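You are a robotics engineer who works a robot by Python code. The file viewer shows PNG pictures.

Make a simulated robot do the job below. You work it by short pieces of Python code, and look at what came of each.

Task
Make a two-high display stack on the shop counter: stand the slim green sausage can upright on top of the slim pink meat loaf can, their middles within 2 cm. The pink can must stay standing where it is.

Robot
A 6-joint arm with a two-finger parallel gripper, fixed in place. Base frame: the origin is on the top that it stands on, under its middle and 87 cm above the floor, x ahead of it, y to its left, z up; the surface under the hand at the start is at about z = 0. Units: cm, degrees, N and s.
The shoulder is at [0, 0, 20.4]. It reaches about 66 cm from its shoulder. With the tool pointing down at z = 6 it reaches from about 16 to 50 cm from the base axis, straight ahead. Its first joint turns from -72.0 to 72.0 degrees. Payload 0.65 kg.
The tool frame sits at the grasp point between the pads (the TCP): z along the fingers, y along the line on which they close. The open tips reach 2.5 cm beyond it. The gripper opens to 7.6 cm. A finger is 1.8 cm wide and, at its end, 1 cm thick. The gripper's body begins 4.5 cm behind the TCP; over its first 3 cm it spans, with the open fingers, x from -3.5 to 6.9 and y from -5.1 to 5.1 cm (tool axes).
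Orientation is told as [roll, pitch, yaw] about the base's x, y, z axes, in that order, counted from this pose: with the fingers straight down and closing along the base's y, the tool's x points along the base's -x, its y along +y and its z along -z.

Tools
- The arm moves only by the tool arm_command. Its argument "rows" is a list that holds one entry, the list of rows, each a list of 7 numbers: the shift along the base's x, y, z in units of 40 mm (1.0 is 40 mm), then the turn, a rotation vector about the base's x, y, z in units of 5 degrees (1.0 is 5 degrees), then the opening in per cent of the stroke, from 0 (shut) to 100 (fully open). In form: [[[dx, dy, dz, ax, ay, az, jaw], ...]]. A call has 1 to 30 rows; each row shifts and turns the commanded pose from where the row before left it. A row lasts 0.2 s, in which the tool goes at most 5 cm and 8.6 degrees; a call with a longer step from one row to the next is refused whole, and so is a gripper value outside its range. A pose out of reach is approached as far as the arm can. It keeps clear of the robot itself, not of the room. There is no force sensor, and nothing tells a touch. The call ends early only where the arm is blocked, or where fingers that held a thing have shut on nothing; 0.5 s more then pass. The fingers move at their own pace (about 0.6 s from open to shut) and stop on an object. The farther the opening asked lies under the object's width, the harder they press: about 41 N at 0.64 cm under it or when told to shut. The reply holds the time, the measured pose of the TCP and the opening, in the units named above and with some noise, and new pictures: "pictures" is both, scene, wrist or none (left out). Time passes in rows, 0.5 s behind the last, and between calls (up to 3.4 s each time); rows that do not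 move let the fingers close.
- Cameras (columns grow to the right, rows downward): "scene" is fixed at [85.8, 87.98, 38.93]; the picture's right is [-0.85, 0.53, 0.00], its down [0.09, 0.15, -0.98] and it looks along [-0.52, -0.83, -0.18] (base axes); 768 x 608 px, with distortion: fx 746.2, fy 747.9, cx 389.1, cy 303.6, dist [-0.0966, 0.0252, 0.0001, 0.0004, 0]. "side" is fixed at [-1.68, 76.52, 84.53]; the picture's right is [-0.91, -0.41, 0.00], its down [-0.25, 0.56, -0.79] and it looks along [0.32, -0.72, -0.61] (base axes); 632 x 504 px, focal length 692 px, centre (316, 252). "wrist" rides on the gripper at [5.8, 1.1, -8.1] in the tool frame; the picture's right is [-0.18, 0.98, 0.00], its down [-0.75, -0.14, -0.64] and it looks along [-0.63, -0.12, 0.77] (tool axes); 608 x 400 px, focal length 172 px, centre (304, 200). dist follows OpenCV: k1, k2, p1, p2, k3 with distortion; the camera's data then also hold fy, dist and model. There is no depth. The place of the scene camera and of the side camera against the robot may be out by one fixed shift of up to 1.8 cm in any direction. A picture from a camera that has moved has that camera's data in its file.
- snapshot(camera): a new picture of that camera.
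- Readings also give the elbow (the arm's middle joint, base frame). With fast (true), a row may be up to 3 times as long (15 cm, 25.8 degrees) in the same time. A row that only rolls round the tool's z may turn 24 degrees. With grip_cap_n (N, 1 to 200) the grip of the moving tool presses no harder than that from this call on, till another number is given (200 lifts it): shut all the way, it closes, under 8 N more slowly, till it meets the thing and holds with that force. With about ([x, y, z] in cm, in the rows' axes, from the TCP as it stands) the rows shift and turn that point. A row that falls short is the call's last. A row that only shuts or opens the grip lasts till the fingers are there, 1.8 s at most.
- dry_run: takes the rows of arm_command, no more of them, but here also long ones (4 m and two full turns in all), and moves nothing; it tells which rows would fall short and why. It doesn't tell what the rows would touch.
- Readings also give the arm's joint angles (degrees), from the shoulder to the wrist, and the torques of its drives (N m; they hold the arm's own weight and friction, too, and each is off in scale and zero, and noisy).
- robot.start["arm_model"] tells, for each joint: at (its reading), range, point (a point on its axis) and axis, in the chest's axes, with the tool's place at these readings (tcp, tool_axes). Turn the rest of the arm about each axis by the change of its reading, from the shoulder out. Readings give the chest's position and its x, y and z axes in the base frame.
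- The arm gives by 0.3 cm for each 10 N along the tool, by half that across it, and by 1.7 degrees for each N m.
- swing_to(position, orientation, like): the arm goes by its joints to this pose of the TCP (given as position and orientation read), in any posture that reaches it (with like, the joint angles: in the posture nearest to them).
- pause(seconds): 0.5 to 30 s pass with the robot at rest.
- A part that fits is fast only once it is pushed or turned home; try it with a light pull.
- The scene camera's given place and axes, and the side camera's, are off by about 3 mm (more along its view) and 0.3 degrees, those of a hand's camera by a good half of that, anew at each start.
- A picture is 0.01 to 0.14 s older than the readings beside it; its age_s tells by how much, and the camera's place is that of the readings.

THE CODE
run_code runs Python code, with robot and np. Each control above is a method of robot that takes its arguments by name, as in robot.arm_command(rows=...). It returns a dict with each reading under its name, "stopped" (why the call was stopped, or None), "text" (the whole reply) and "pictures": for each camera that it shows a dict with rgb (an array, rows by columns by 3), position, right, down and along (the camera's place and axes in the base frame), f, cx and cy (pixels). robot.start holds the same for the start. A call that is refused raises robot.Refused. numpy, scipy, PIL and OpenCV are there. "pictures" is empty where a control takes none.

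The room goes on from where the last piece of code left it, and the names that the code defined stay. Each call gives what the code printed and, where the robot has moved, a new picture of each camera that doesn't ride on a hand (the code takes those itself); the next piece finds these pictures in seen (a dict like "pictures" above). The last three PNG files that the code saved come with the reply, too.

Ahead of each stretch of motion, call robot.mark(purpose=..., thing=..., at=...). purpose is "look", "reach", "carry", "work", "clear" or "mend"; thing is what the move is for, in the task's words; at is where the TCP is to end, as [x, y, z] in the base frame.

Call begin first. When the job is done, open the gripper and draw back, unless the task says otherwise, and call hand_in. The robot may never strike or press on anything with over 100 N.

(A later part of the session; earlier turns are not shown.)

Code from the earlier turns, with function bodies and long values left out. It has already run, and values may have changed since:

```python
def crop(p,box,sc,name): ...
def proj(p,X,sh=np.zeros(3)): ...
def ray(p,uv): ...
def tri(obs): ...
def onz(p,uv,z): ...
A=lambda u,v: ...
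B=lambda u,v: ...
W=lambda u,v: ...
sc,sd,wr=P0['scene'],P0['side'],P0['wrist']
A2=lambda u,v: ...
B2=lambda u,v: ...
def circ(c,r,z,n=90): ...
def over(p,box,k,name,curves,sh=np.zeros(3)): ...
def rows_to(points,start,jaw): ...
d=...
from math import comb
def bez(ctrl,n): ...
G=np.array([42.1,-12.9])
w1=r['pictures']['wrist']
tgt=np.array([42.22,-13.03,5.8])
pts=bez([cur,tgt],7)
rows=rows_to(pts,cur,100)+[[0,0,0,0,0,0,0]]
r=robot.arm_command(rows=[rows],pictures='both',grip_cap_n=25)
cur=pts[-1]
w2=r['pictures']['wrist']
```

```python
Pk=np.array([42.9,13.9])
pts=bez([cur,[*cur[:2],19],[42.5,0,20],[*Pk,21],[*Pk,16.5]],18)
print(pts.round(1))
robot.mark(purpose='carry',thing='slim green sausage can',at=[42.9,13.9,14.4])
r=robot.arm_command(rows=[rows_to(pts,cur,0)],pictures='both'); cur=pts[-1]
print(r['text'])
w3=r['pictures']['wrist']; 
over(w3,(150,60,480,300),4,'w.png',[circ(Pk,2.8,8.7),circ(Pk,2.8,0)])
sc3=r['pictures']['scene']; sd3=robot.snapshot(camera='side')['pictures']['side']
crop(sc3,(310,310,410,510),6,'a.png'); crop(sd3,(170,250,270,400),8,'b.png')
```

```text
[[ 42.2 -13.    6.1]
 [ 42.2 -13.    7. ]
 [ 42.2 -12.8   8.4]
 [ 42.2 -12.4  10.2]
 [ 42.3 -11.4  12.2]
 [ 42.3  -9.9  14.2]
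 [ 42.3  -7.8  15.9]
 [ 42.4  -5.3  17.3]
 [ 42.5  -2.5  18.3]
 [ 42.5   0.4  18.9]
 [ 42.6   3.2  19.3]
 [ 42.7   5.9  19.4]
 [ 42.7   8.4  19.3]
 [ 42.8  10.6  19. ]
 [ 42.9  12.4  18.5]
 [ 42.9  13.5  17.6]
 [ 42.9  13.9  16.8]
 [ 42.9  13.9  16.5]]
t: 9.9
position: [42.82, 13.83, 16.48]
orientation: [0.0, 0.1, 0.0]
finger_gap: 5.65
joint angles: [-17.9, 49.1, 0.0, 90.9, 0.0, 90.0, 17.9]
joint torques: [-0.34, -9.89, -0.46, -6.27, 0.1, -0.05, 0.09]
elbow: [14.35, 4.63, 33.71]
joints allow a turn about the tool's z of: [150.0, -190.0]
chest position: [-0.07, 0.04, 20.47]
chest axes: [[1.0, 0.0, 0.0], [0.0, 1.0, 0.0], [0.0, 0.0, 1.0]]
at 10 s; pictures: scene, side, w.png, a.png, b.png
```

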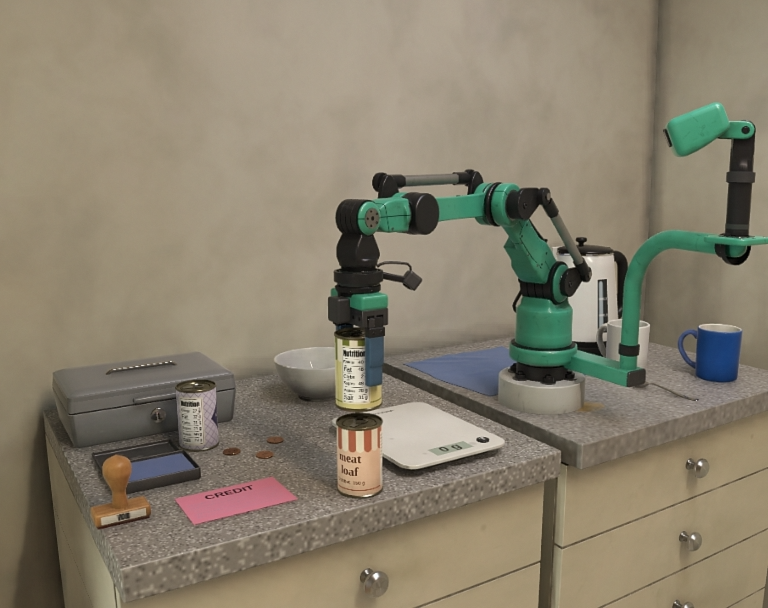

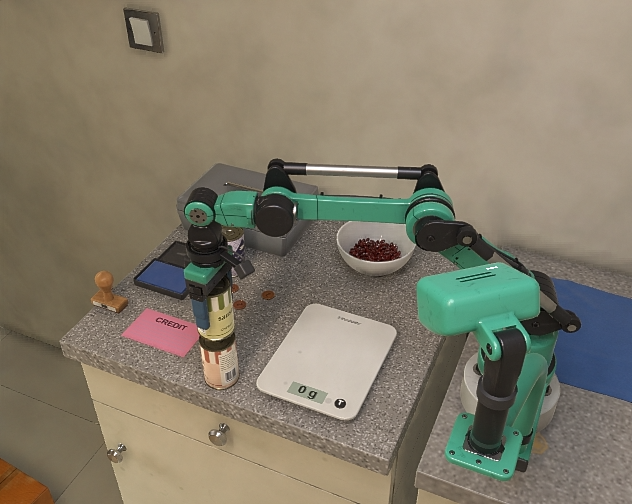

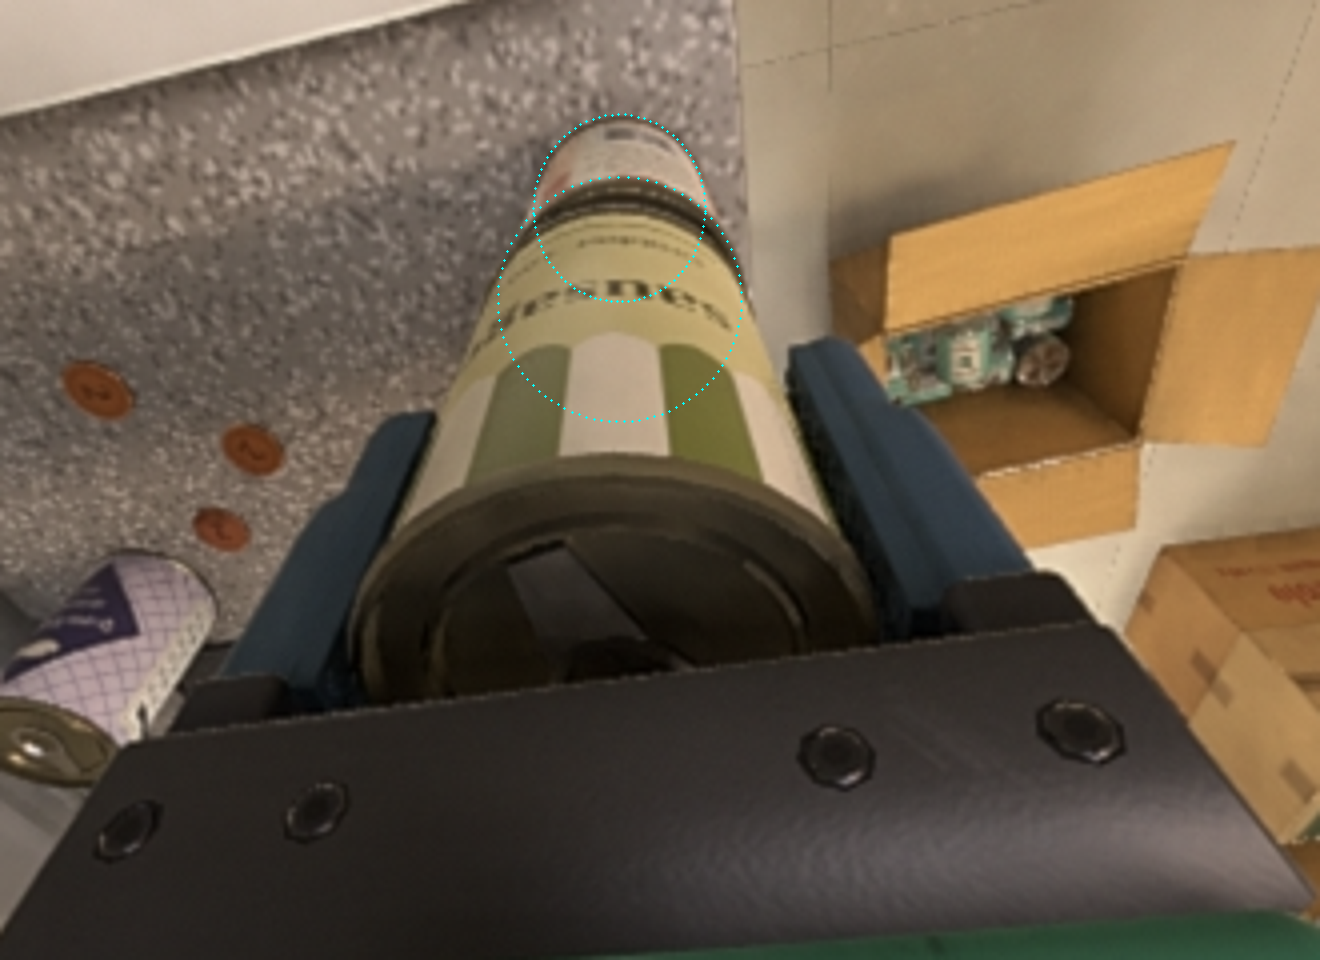

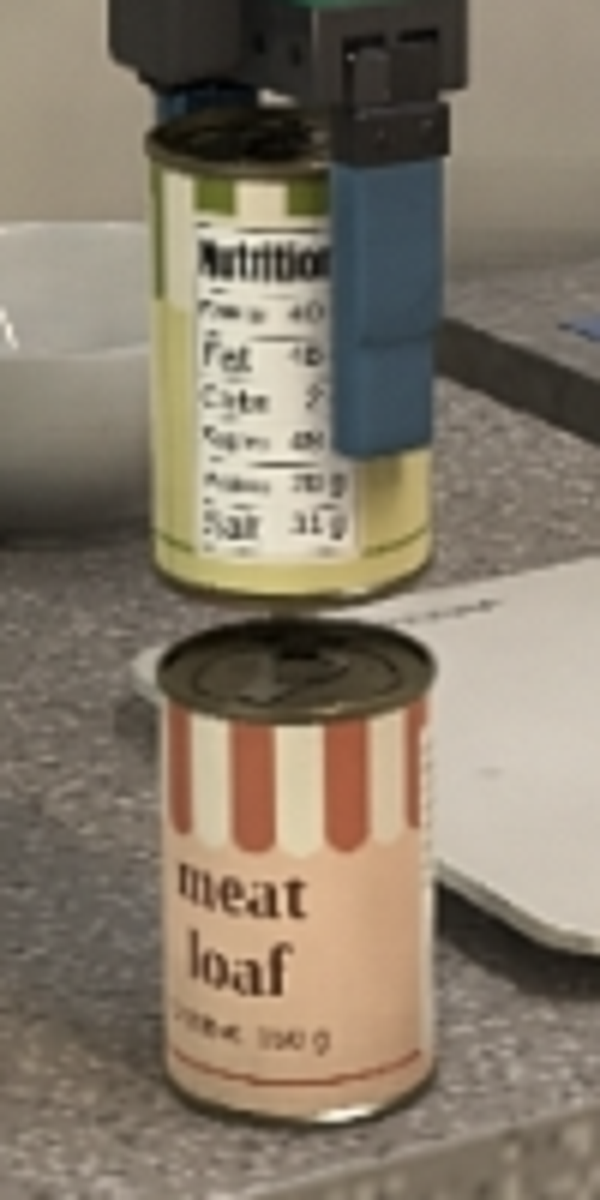

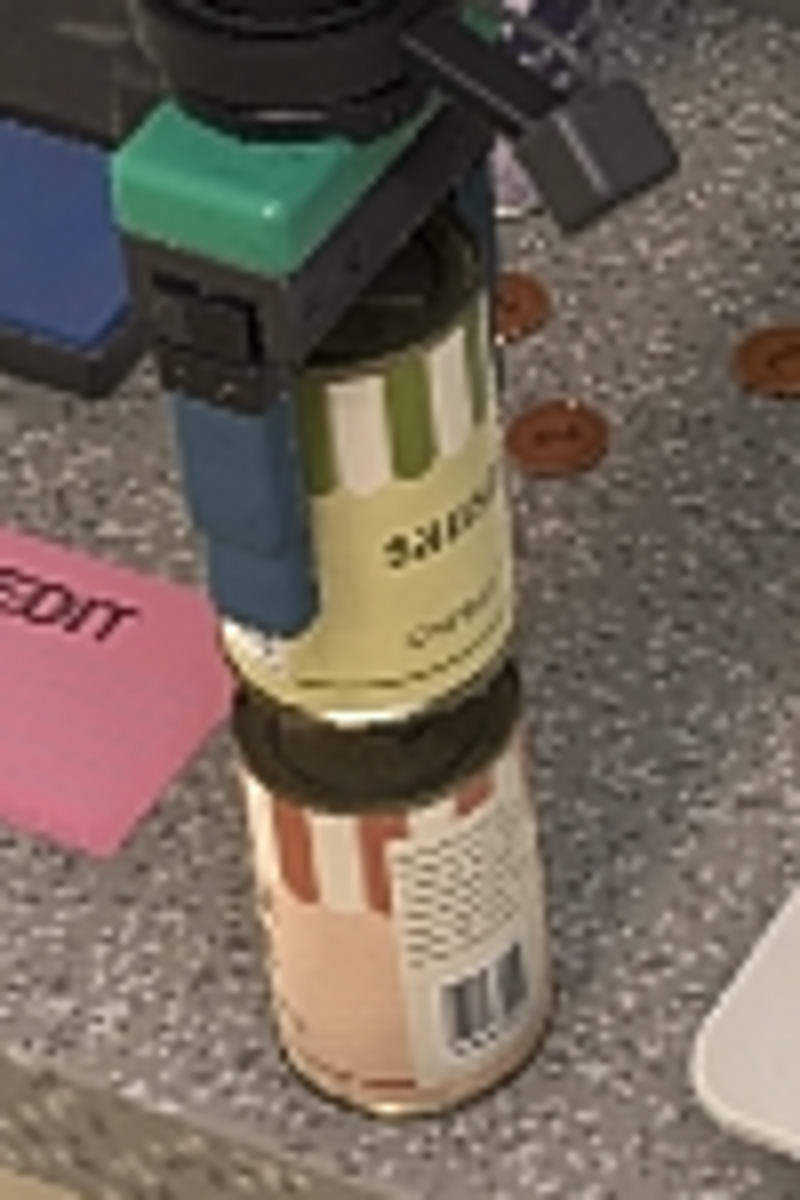

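```python
c=np.array([43.22,13.09]); dv=sc3['position'][:2]-c; f=c+2.8*dv/np.linalg.norm(dv)
zs=np.linspace(-1,22,500); vs=proj(sc3,np.c_[np.tile(f,(500,1)),zs])[:,1]
for n,v in dict(pbot=1125,ptop=714,gbot=607,gtop=168).items(): print(n,np.interp(-(310+v/6-.5),-vs,zs).round(2))
cs=[circ(c,2.8,z) for z in (.42,9.05,11.25)]
over(sc3,(325,385,395,445),14,'a.png',cs); over(sd3,(190,315,250,360),16,'b.png',cs)
```

```text
pbot 0.4
ptop 9.04
gbot 11.22
gtop 19.96
at 10 s; pictures: a.png, b.png
```

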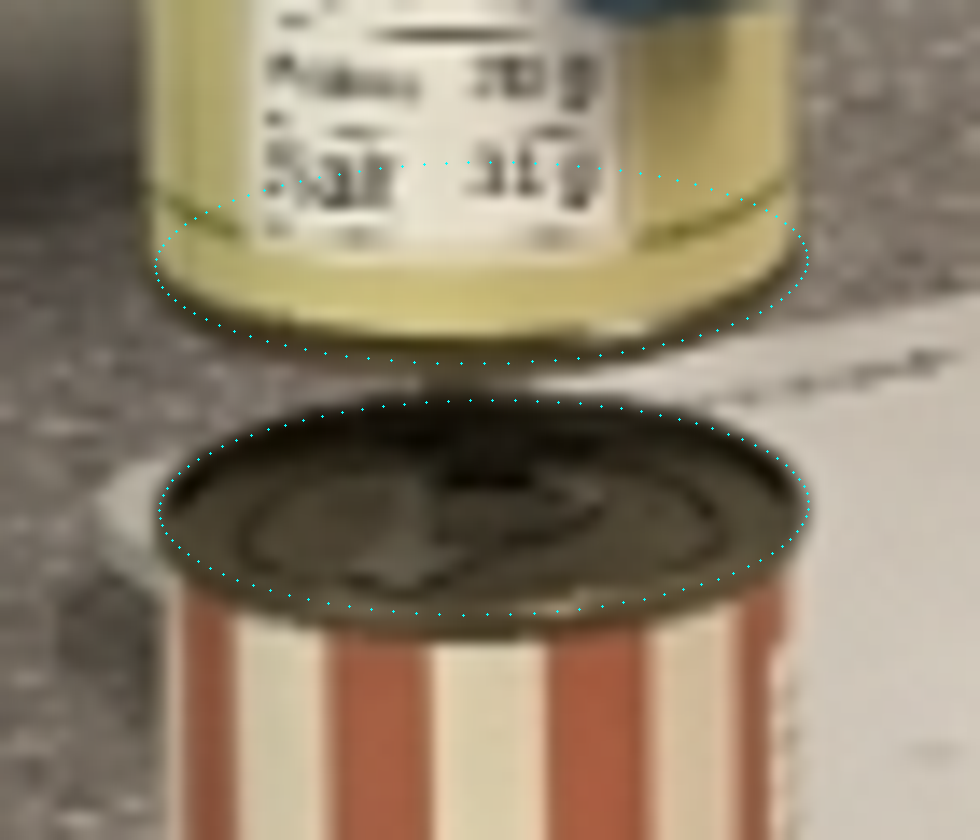

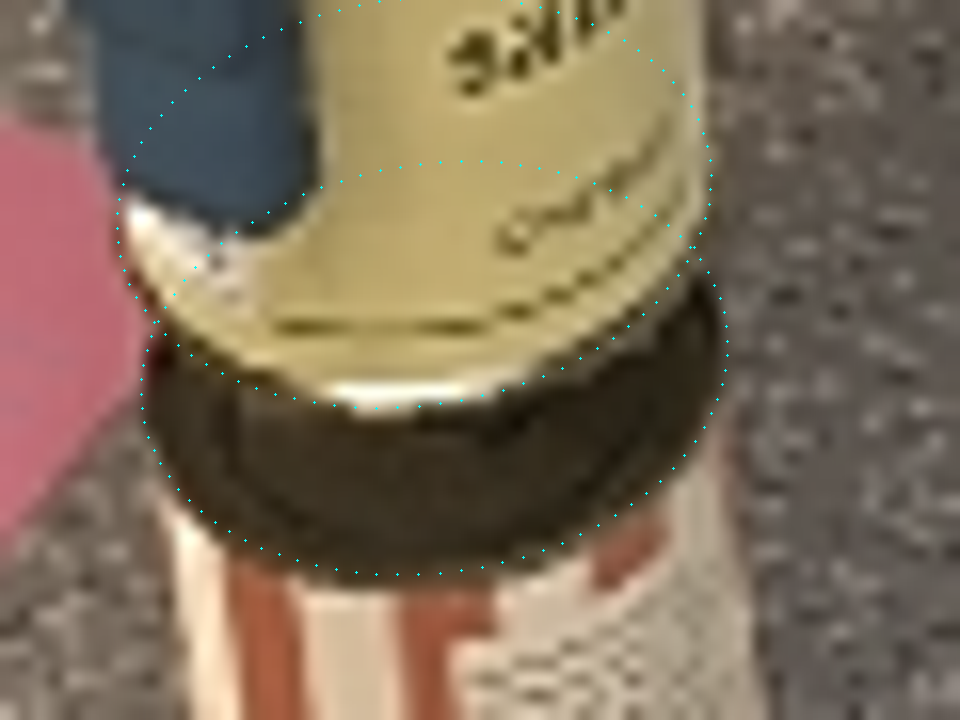

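```python
pts=bez([cur,cur+[-.08,0,-2.2]],5)
robot.mark(purpose='carry',thing='slim green sausage can',at=pts[-1].round(1).tolist())
r=robot.arm_command(rows=[rows_to(pts,cur,0)],pictures='both'); cur=pts[-1]
print(r['text'])
crop(r['pictures']['scene'],(310,330,410,510),7,'a.png'); crop(r['pictures']['wrist'],(150,60,480,300),4,'w.png')
```

```text
t: 11.1
position: [42.79, 13.93, 14.65]
orientation: [-0.1, 0.1, 0.0]
finger_gap: 5.65
joint angles: [-18.0, 49.4, 0.0, 96.3, -0.1, 90.0, 18.0]
joint torques: [-0.18, -8.93, -0.55, -2.95, 0.21, -0.1, 0.03]
elbow: [14.45, 4.64, 33.43]
joints allow a turn about the tool's z of: [150.0, -190.0]
chest position: [-0.07, 0.04, 20.47]
chest axes: [[1.0, 0.0, 0.0001], [0.0, 1.0, 0.0], [-0.0001, 0.0, 1.0]]
at 11 s; pictures: scene, side, a.png, w.png
```

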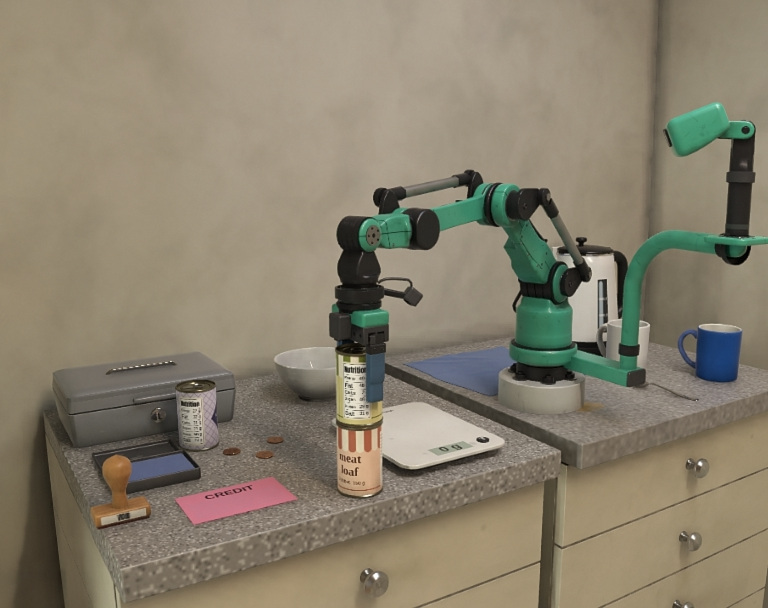

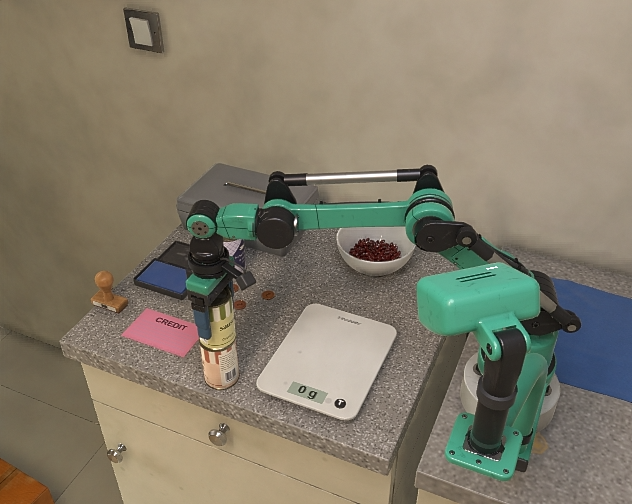

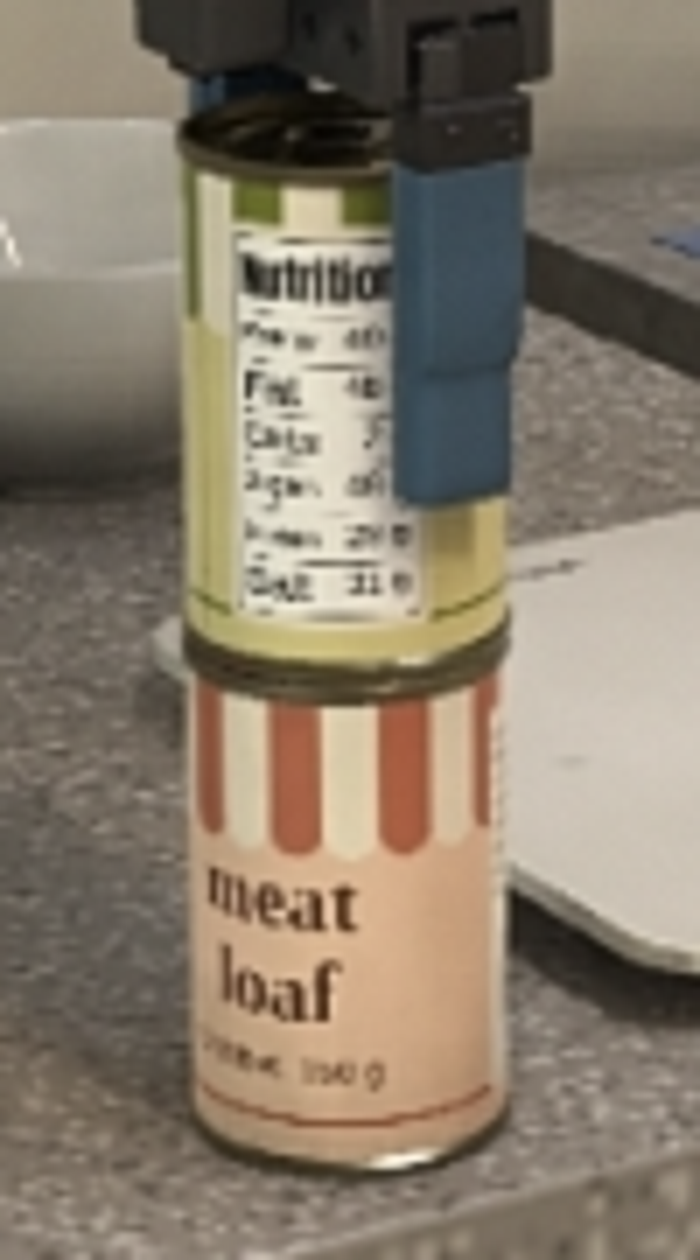

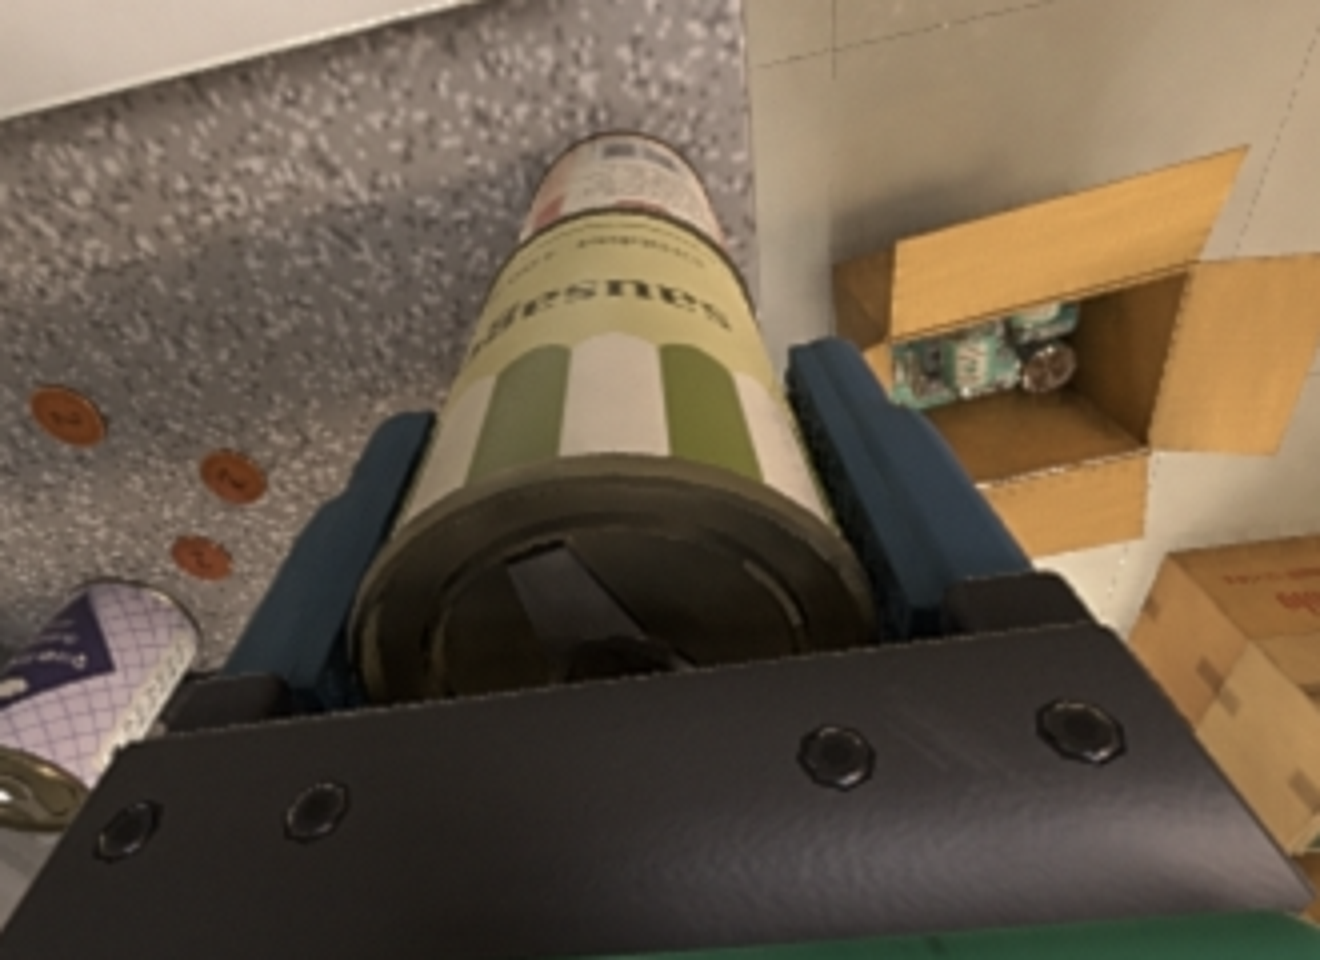

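```python
end=[39.5,12.8,27]
pts=bez([cur,[*cur[:2],22],[*cur[:2],25],[*cur[:2],26],end],10)
print(pts.round(2))
rows=[[0,0,0,0,0,0,100]]+rows_to(pts,cur,100)
d=robot.dry_run(rows=[rows]); print(d['text'])
if 'every row is in reach' in d['text']:
    robot.mark(purpose='clear',thing='slim green sausage can',at=end)
    r=robot.arm_command(rows=[rows],pictures='both'); cur=pts[-1]
    print(r['text'])
    sc4=r['pictures']['scene']; sd4=robot.snapshot(camera='side')['pictures']['side']
    cs=[circ(c,2.8,z) for z in (.42,9.05,17.9)]
    over(sc4,(310,330,410,510),6,'a.png',cs); over(sd4,(170,270,270,400),8,'b.png',cs)
```

```text
[[42.82 13.9  14.71]
 [42.82 13.9  15.81]
 [42.82 13.9  17.43]
 [42.81 13.9  19.4 ]
 [42.79 13.89 21.54]
 [42.65 13.84 23.68]
 [42.06 13.65 25.53]
 [40.85 13.25 26.5 ]
 [39.87 12.92 26.88]
 [39.5  12.8  27.  ]]
would fall short: row 8 (row 8: the arm is stretched; short by 2.0 cm and 0.0 degrees; another posture of the arm reaches the last pose)
at 11 s; pictures: scene, side
```

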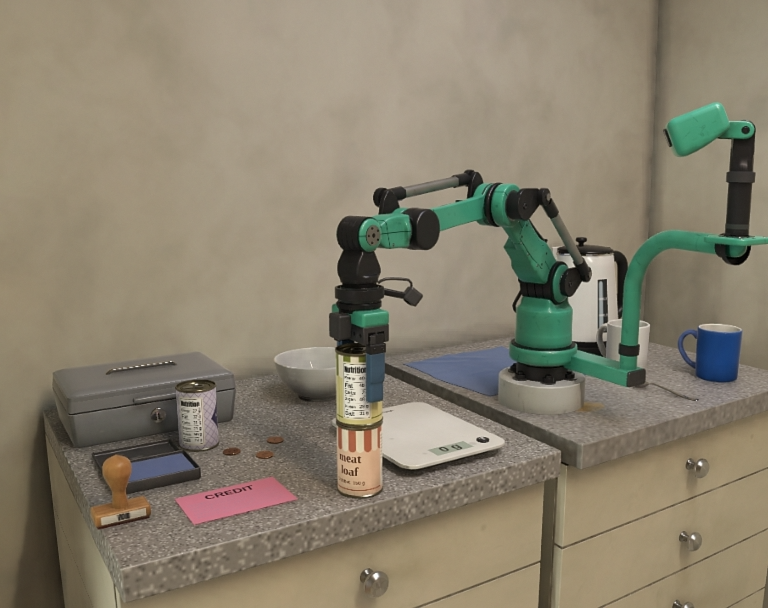

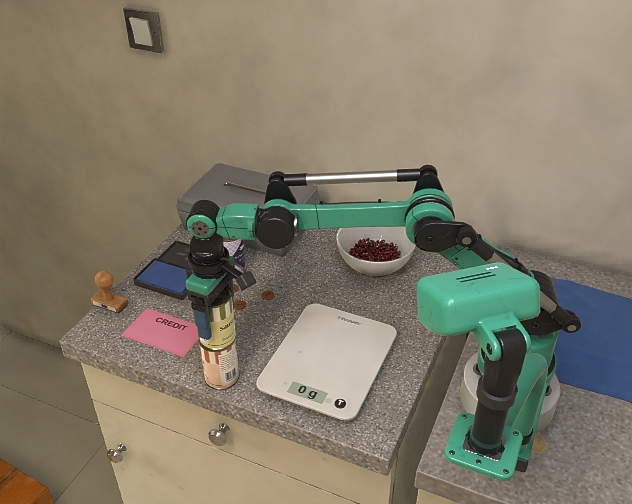

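```python
end=[36,13.9,27]
pts=bez([cur,[*cur[:2],21],[42,13.9,23.5],end],10)
print(pts.round(2))
rows=[[0,0,0,0,0,0,100]]+rows_to(pts,cur,100)
d=robot.dry_run(rows=[rows]); print(d['text'])
if 'every row is in reach' in d['text']:
    robot.mark(purpose='clear',thing='slim green sausage can',at=end)
    r=robot.arm_command(rows=[rows],pictures='both'); cur=pts[-1]
    print(r['text'])
    sc4=r['pictures']['scene']; sd4=robot.snapshot(camera='side')['pictures']['side']
    cs=[circ(c,2.8,z) for z in (.42,9.05,17.9)]
    over(sc4,(310,330,410,510),6,'a.png',cs); over(sd4,(170,270,270,400),8,'b.png',cs)
```

```text
[[42.82 13.9  14.73]
 [42.8  13.9  15.91]
 [42.71 13.9  17.64]
 [42.4  13.9  19.72]
 [41.65 13.9  21.87]
 [40.34 13.9  23.75]
 [38.79 13.9  25.16]
 [37.37 13.9  26.16]
 [36.37 13.9  26.78]
 [36.   13.9  27.  ]]
every row is in reach
t: 14.1
position: [35.84, 14.05, 27.14]
orientation: [0.0, 0.0, 0.0]
finger_gap: 7.58
joint angles: [-21.2, 27.6, 0.0, 73.8, -0.1, 90.0, 21.3]
joint torques: [-0.43, -7.23, -0.47, -5.02, 0.09, 0.01, 0.14]
elbow: [8.63, 3.31, 37.98]
joints allow a turn about the tool's z of: [150.0, -190.0]
chest position: [-0.07, 0.04, 20.47]
chest axes: [[1.0, 0.0, 0.0], [0.0, 1.0, 0.0], [0.0, 0.0, 1.0]]
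at 14 s; pictures: scene, side, a.png, b.png
```

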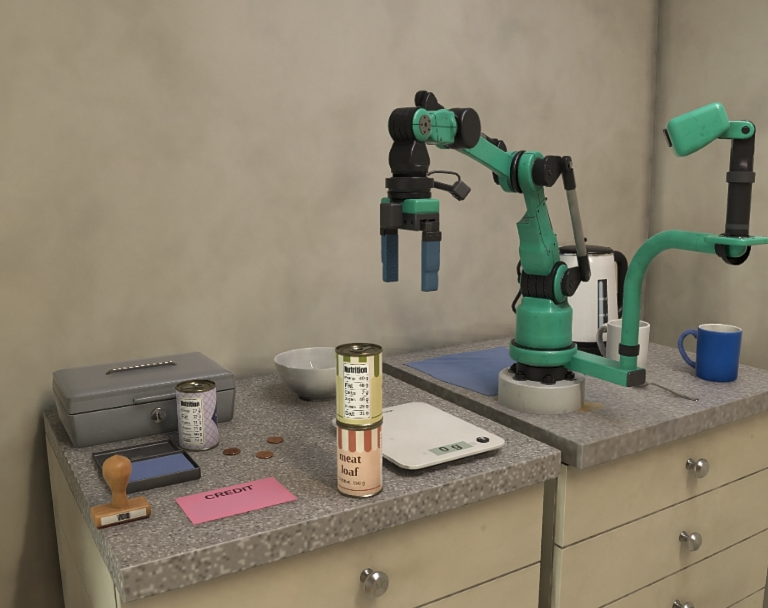

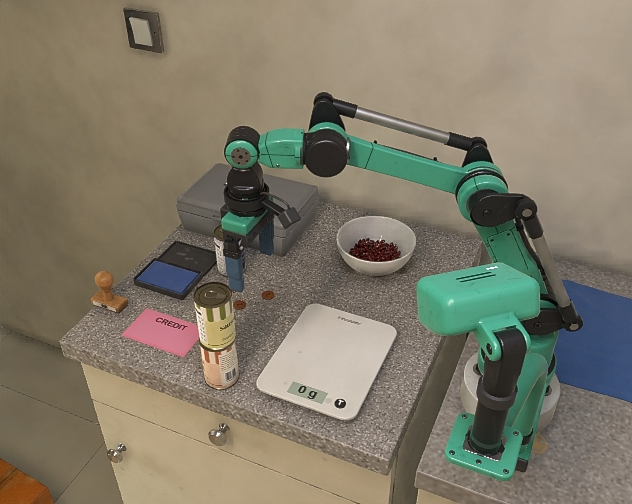

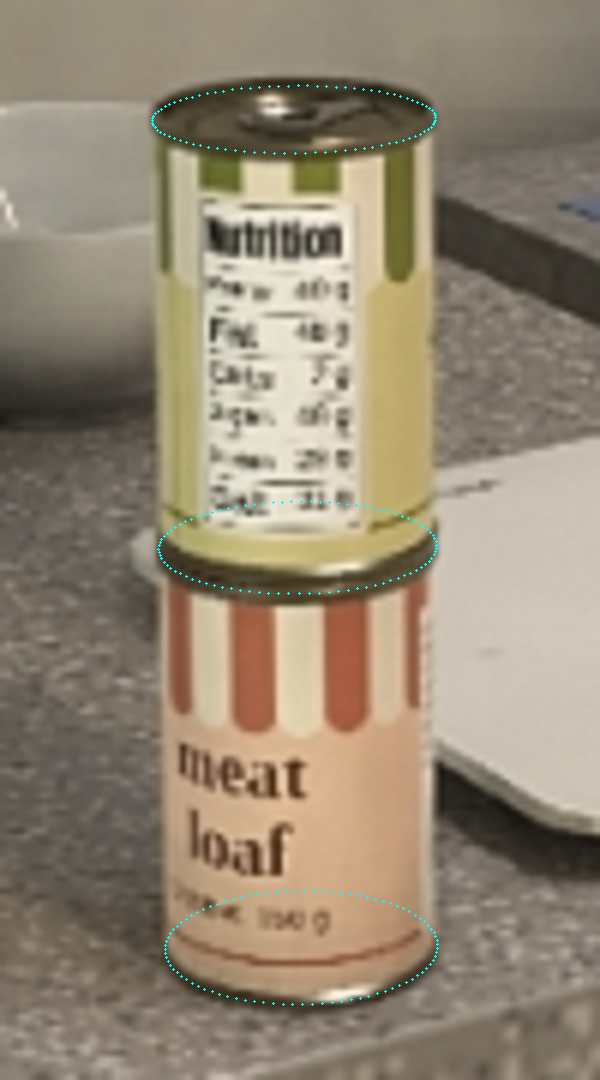

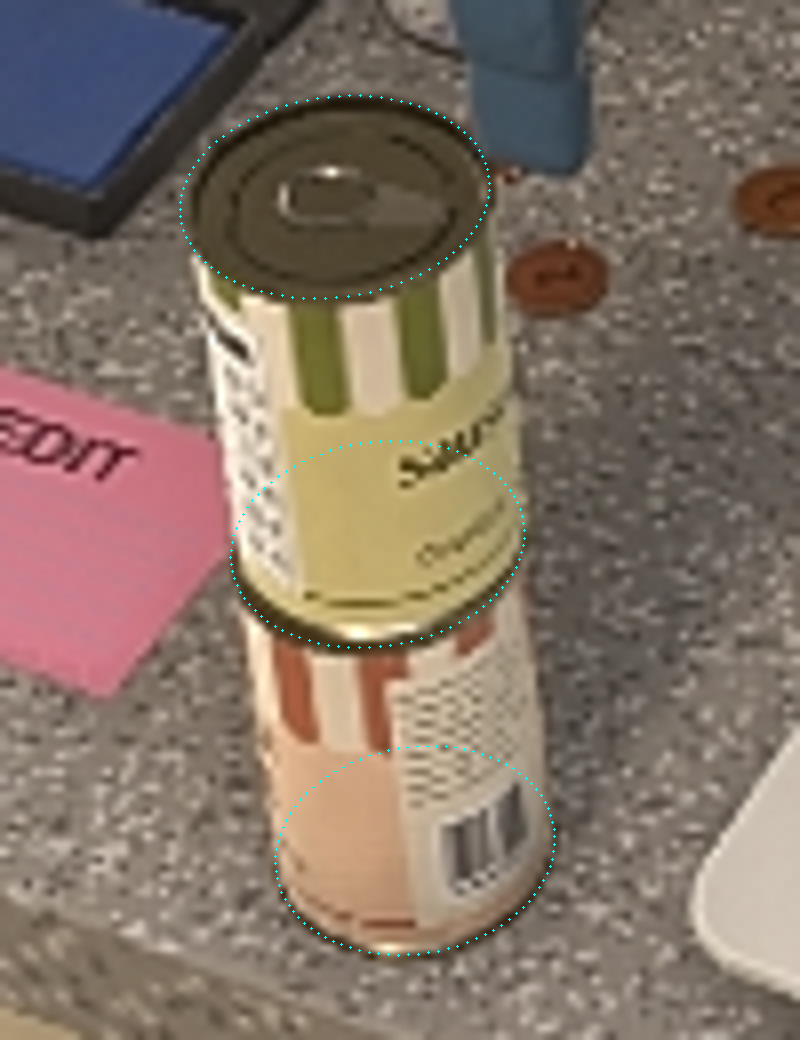

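Request:
hand_in()

```text
Handed in.
```

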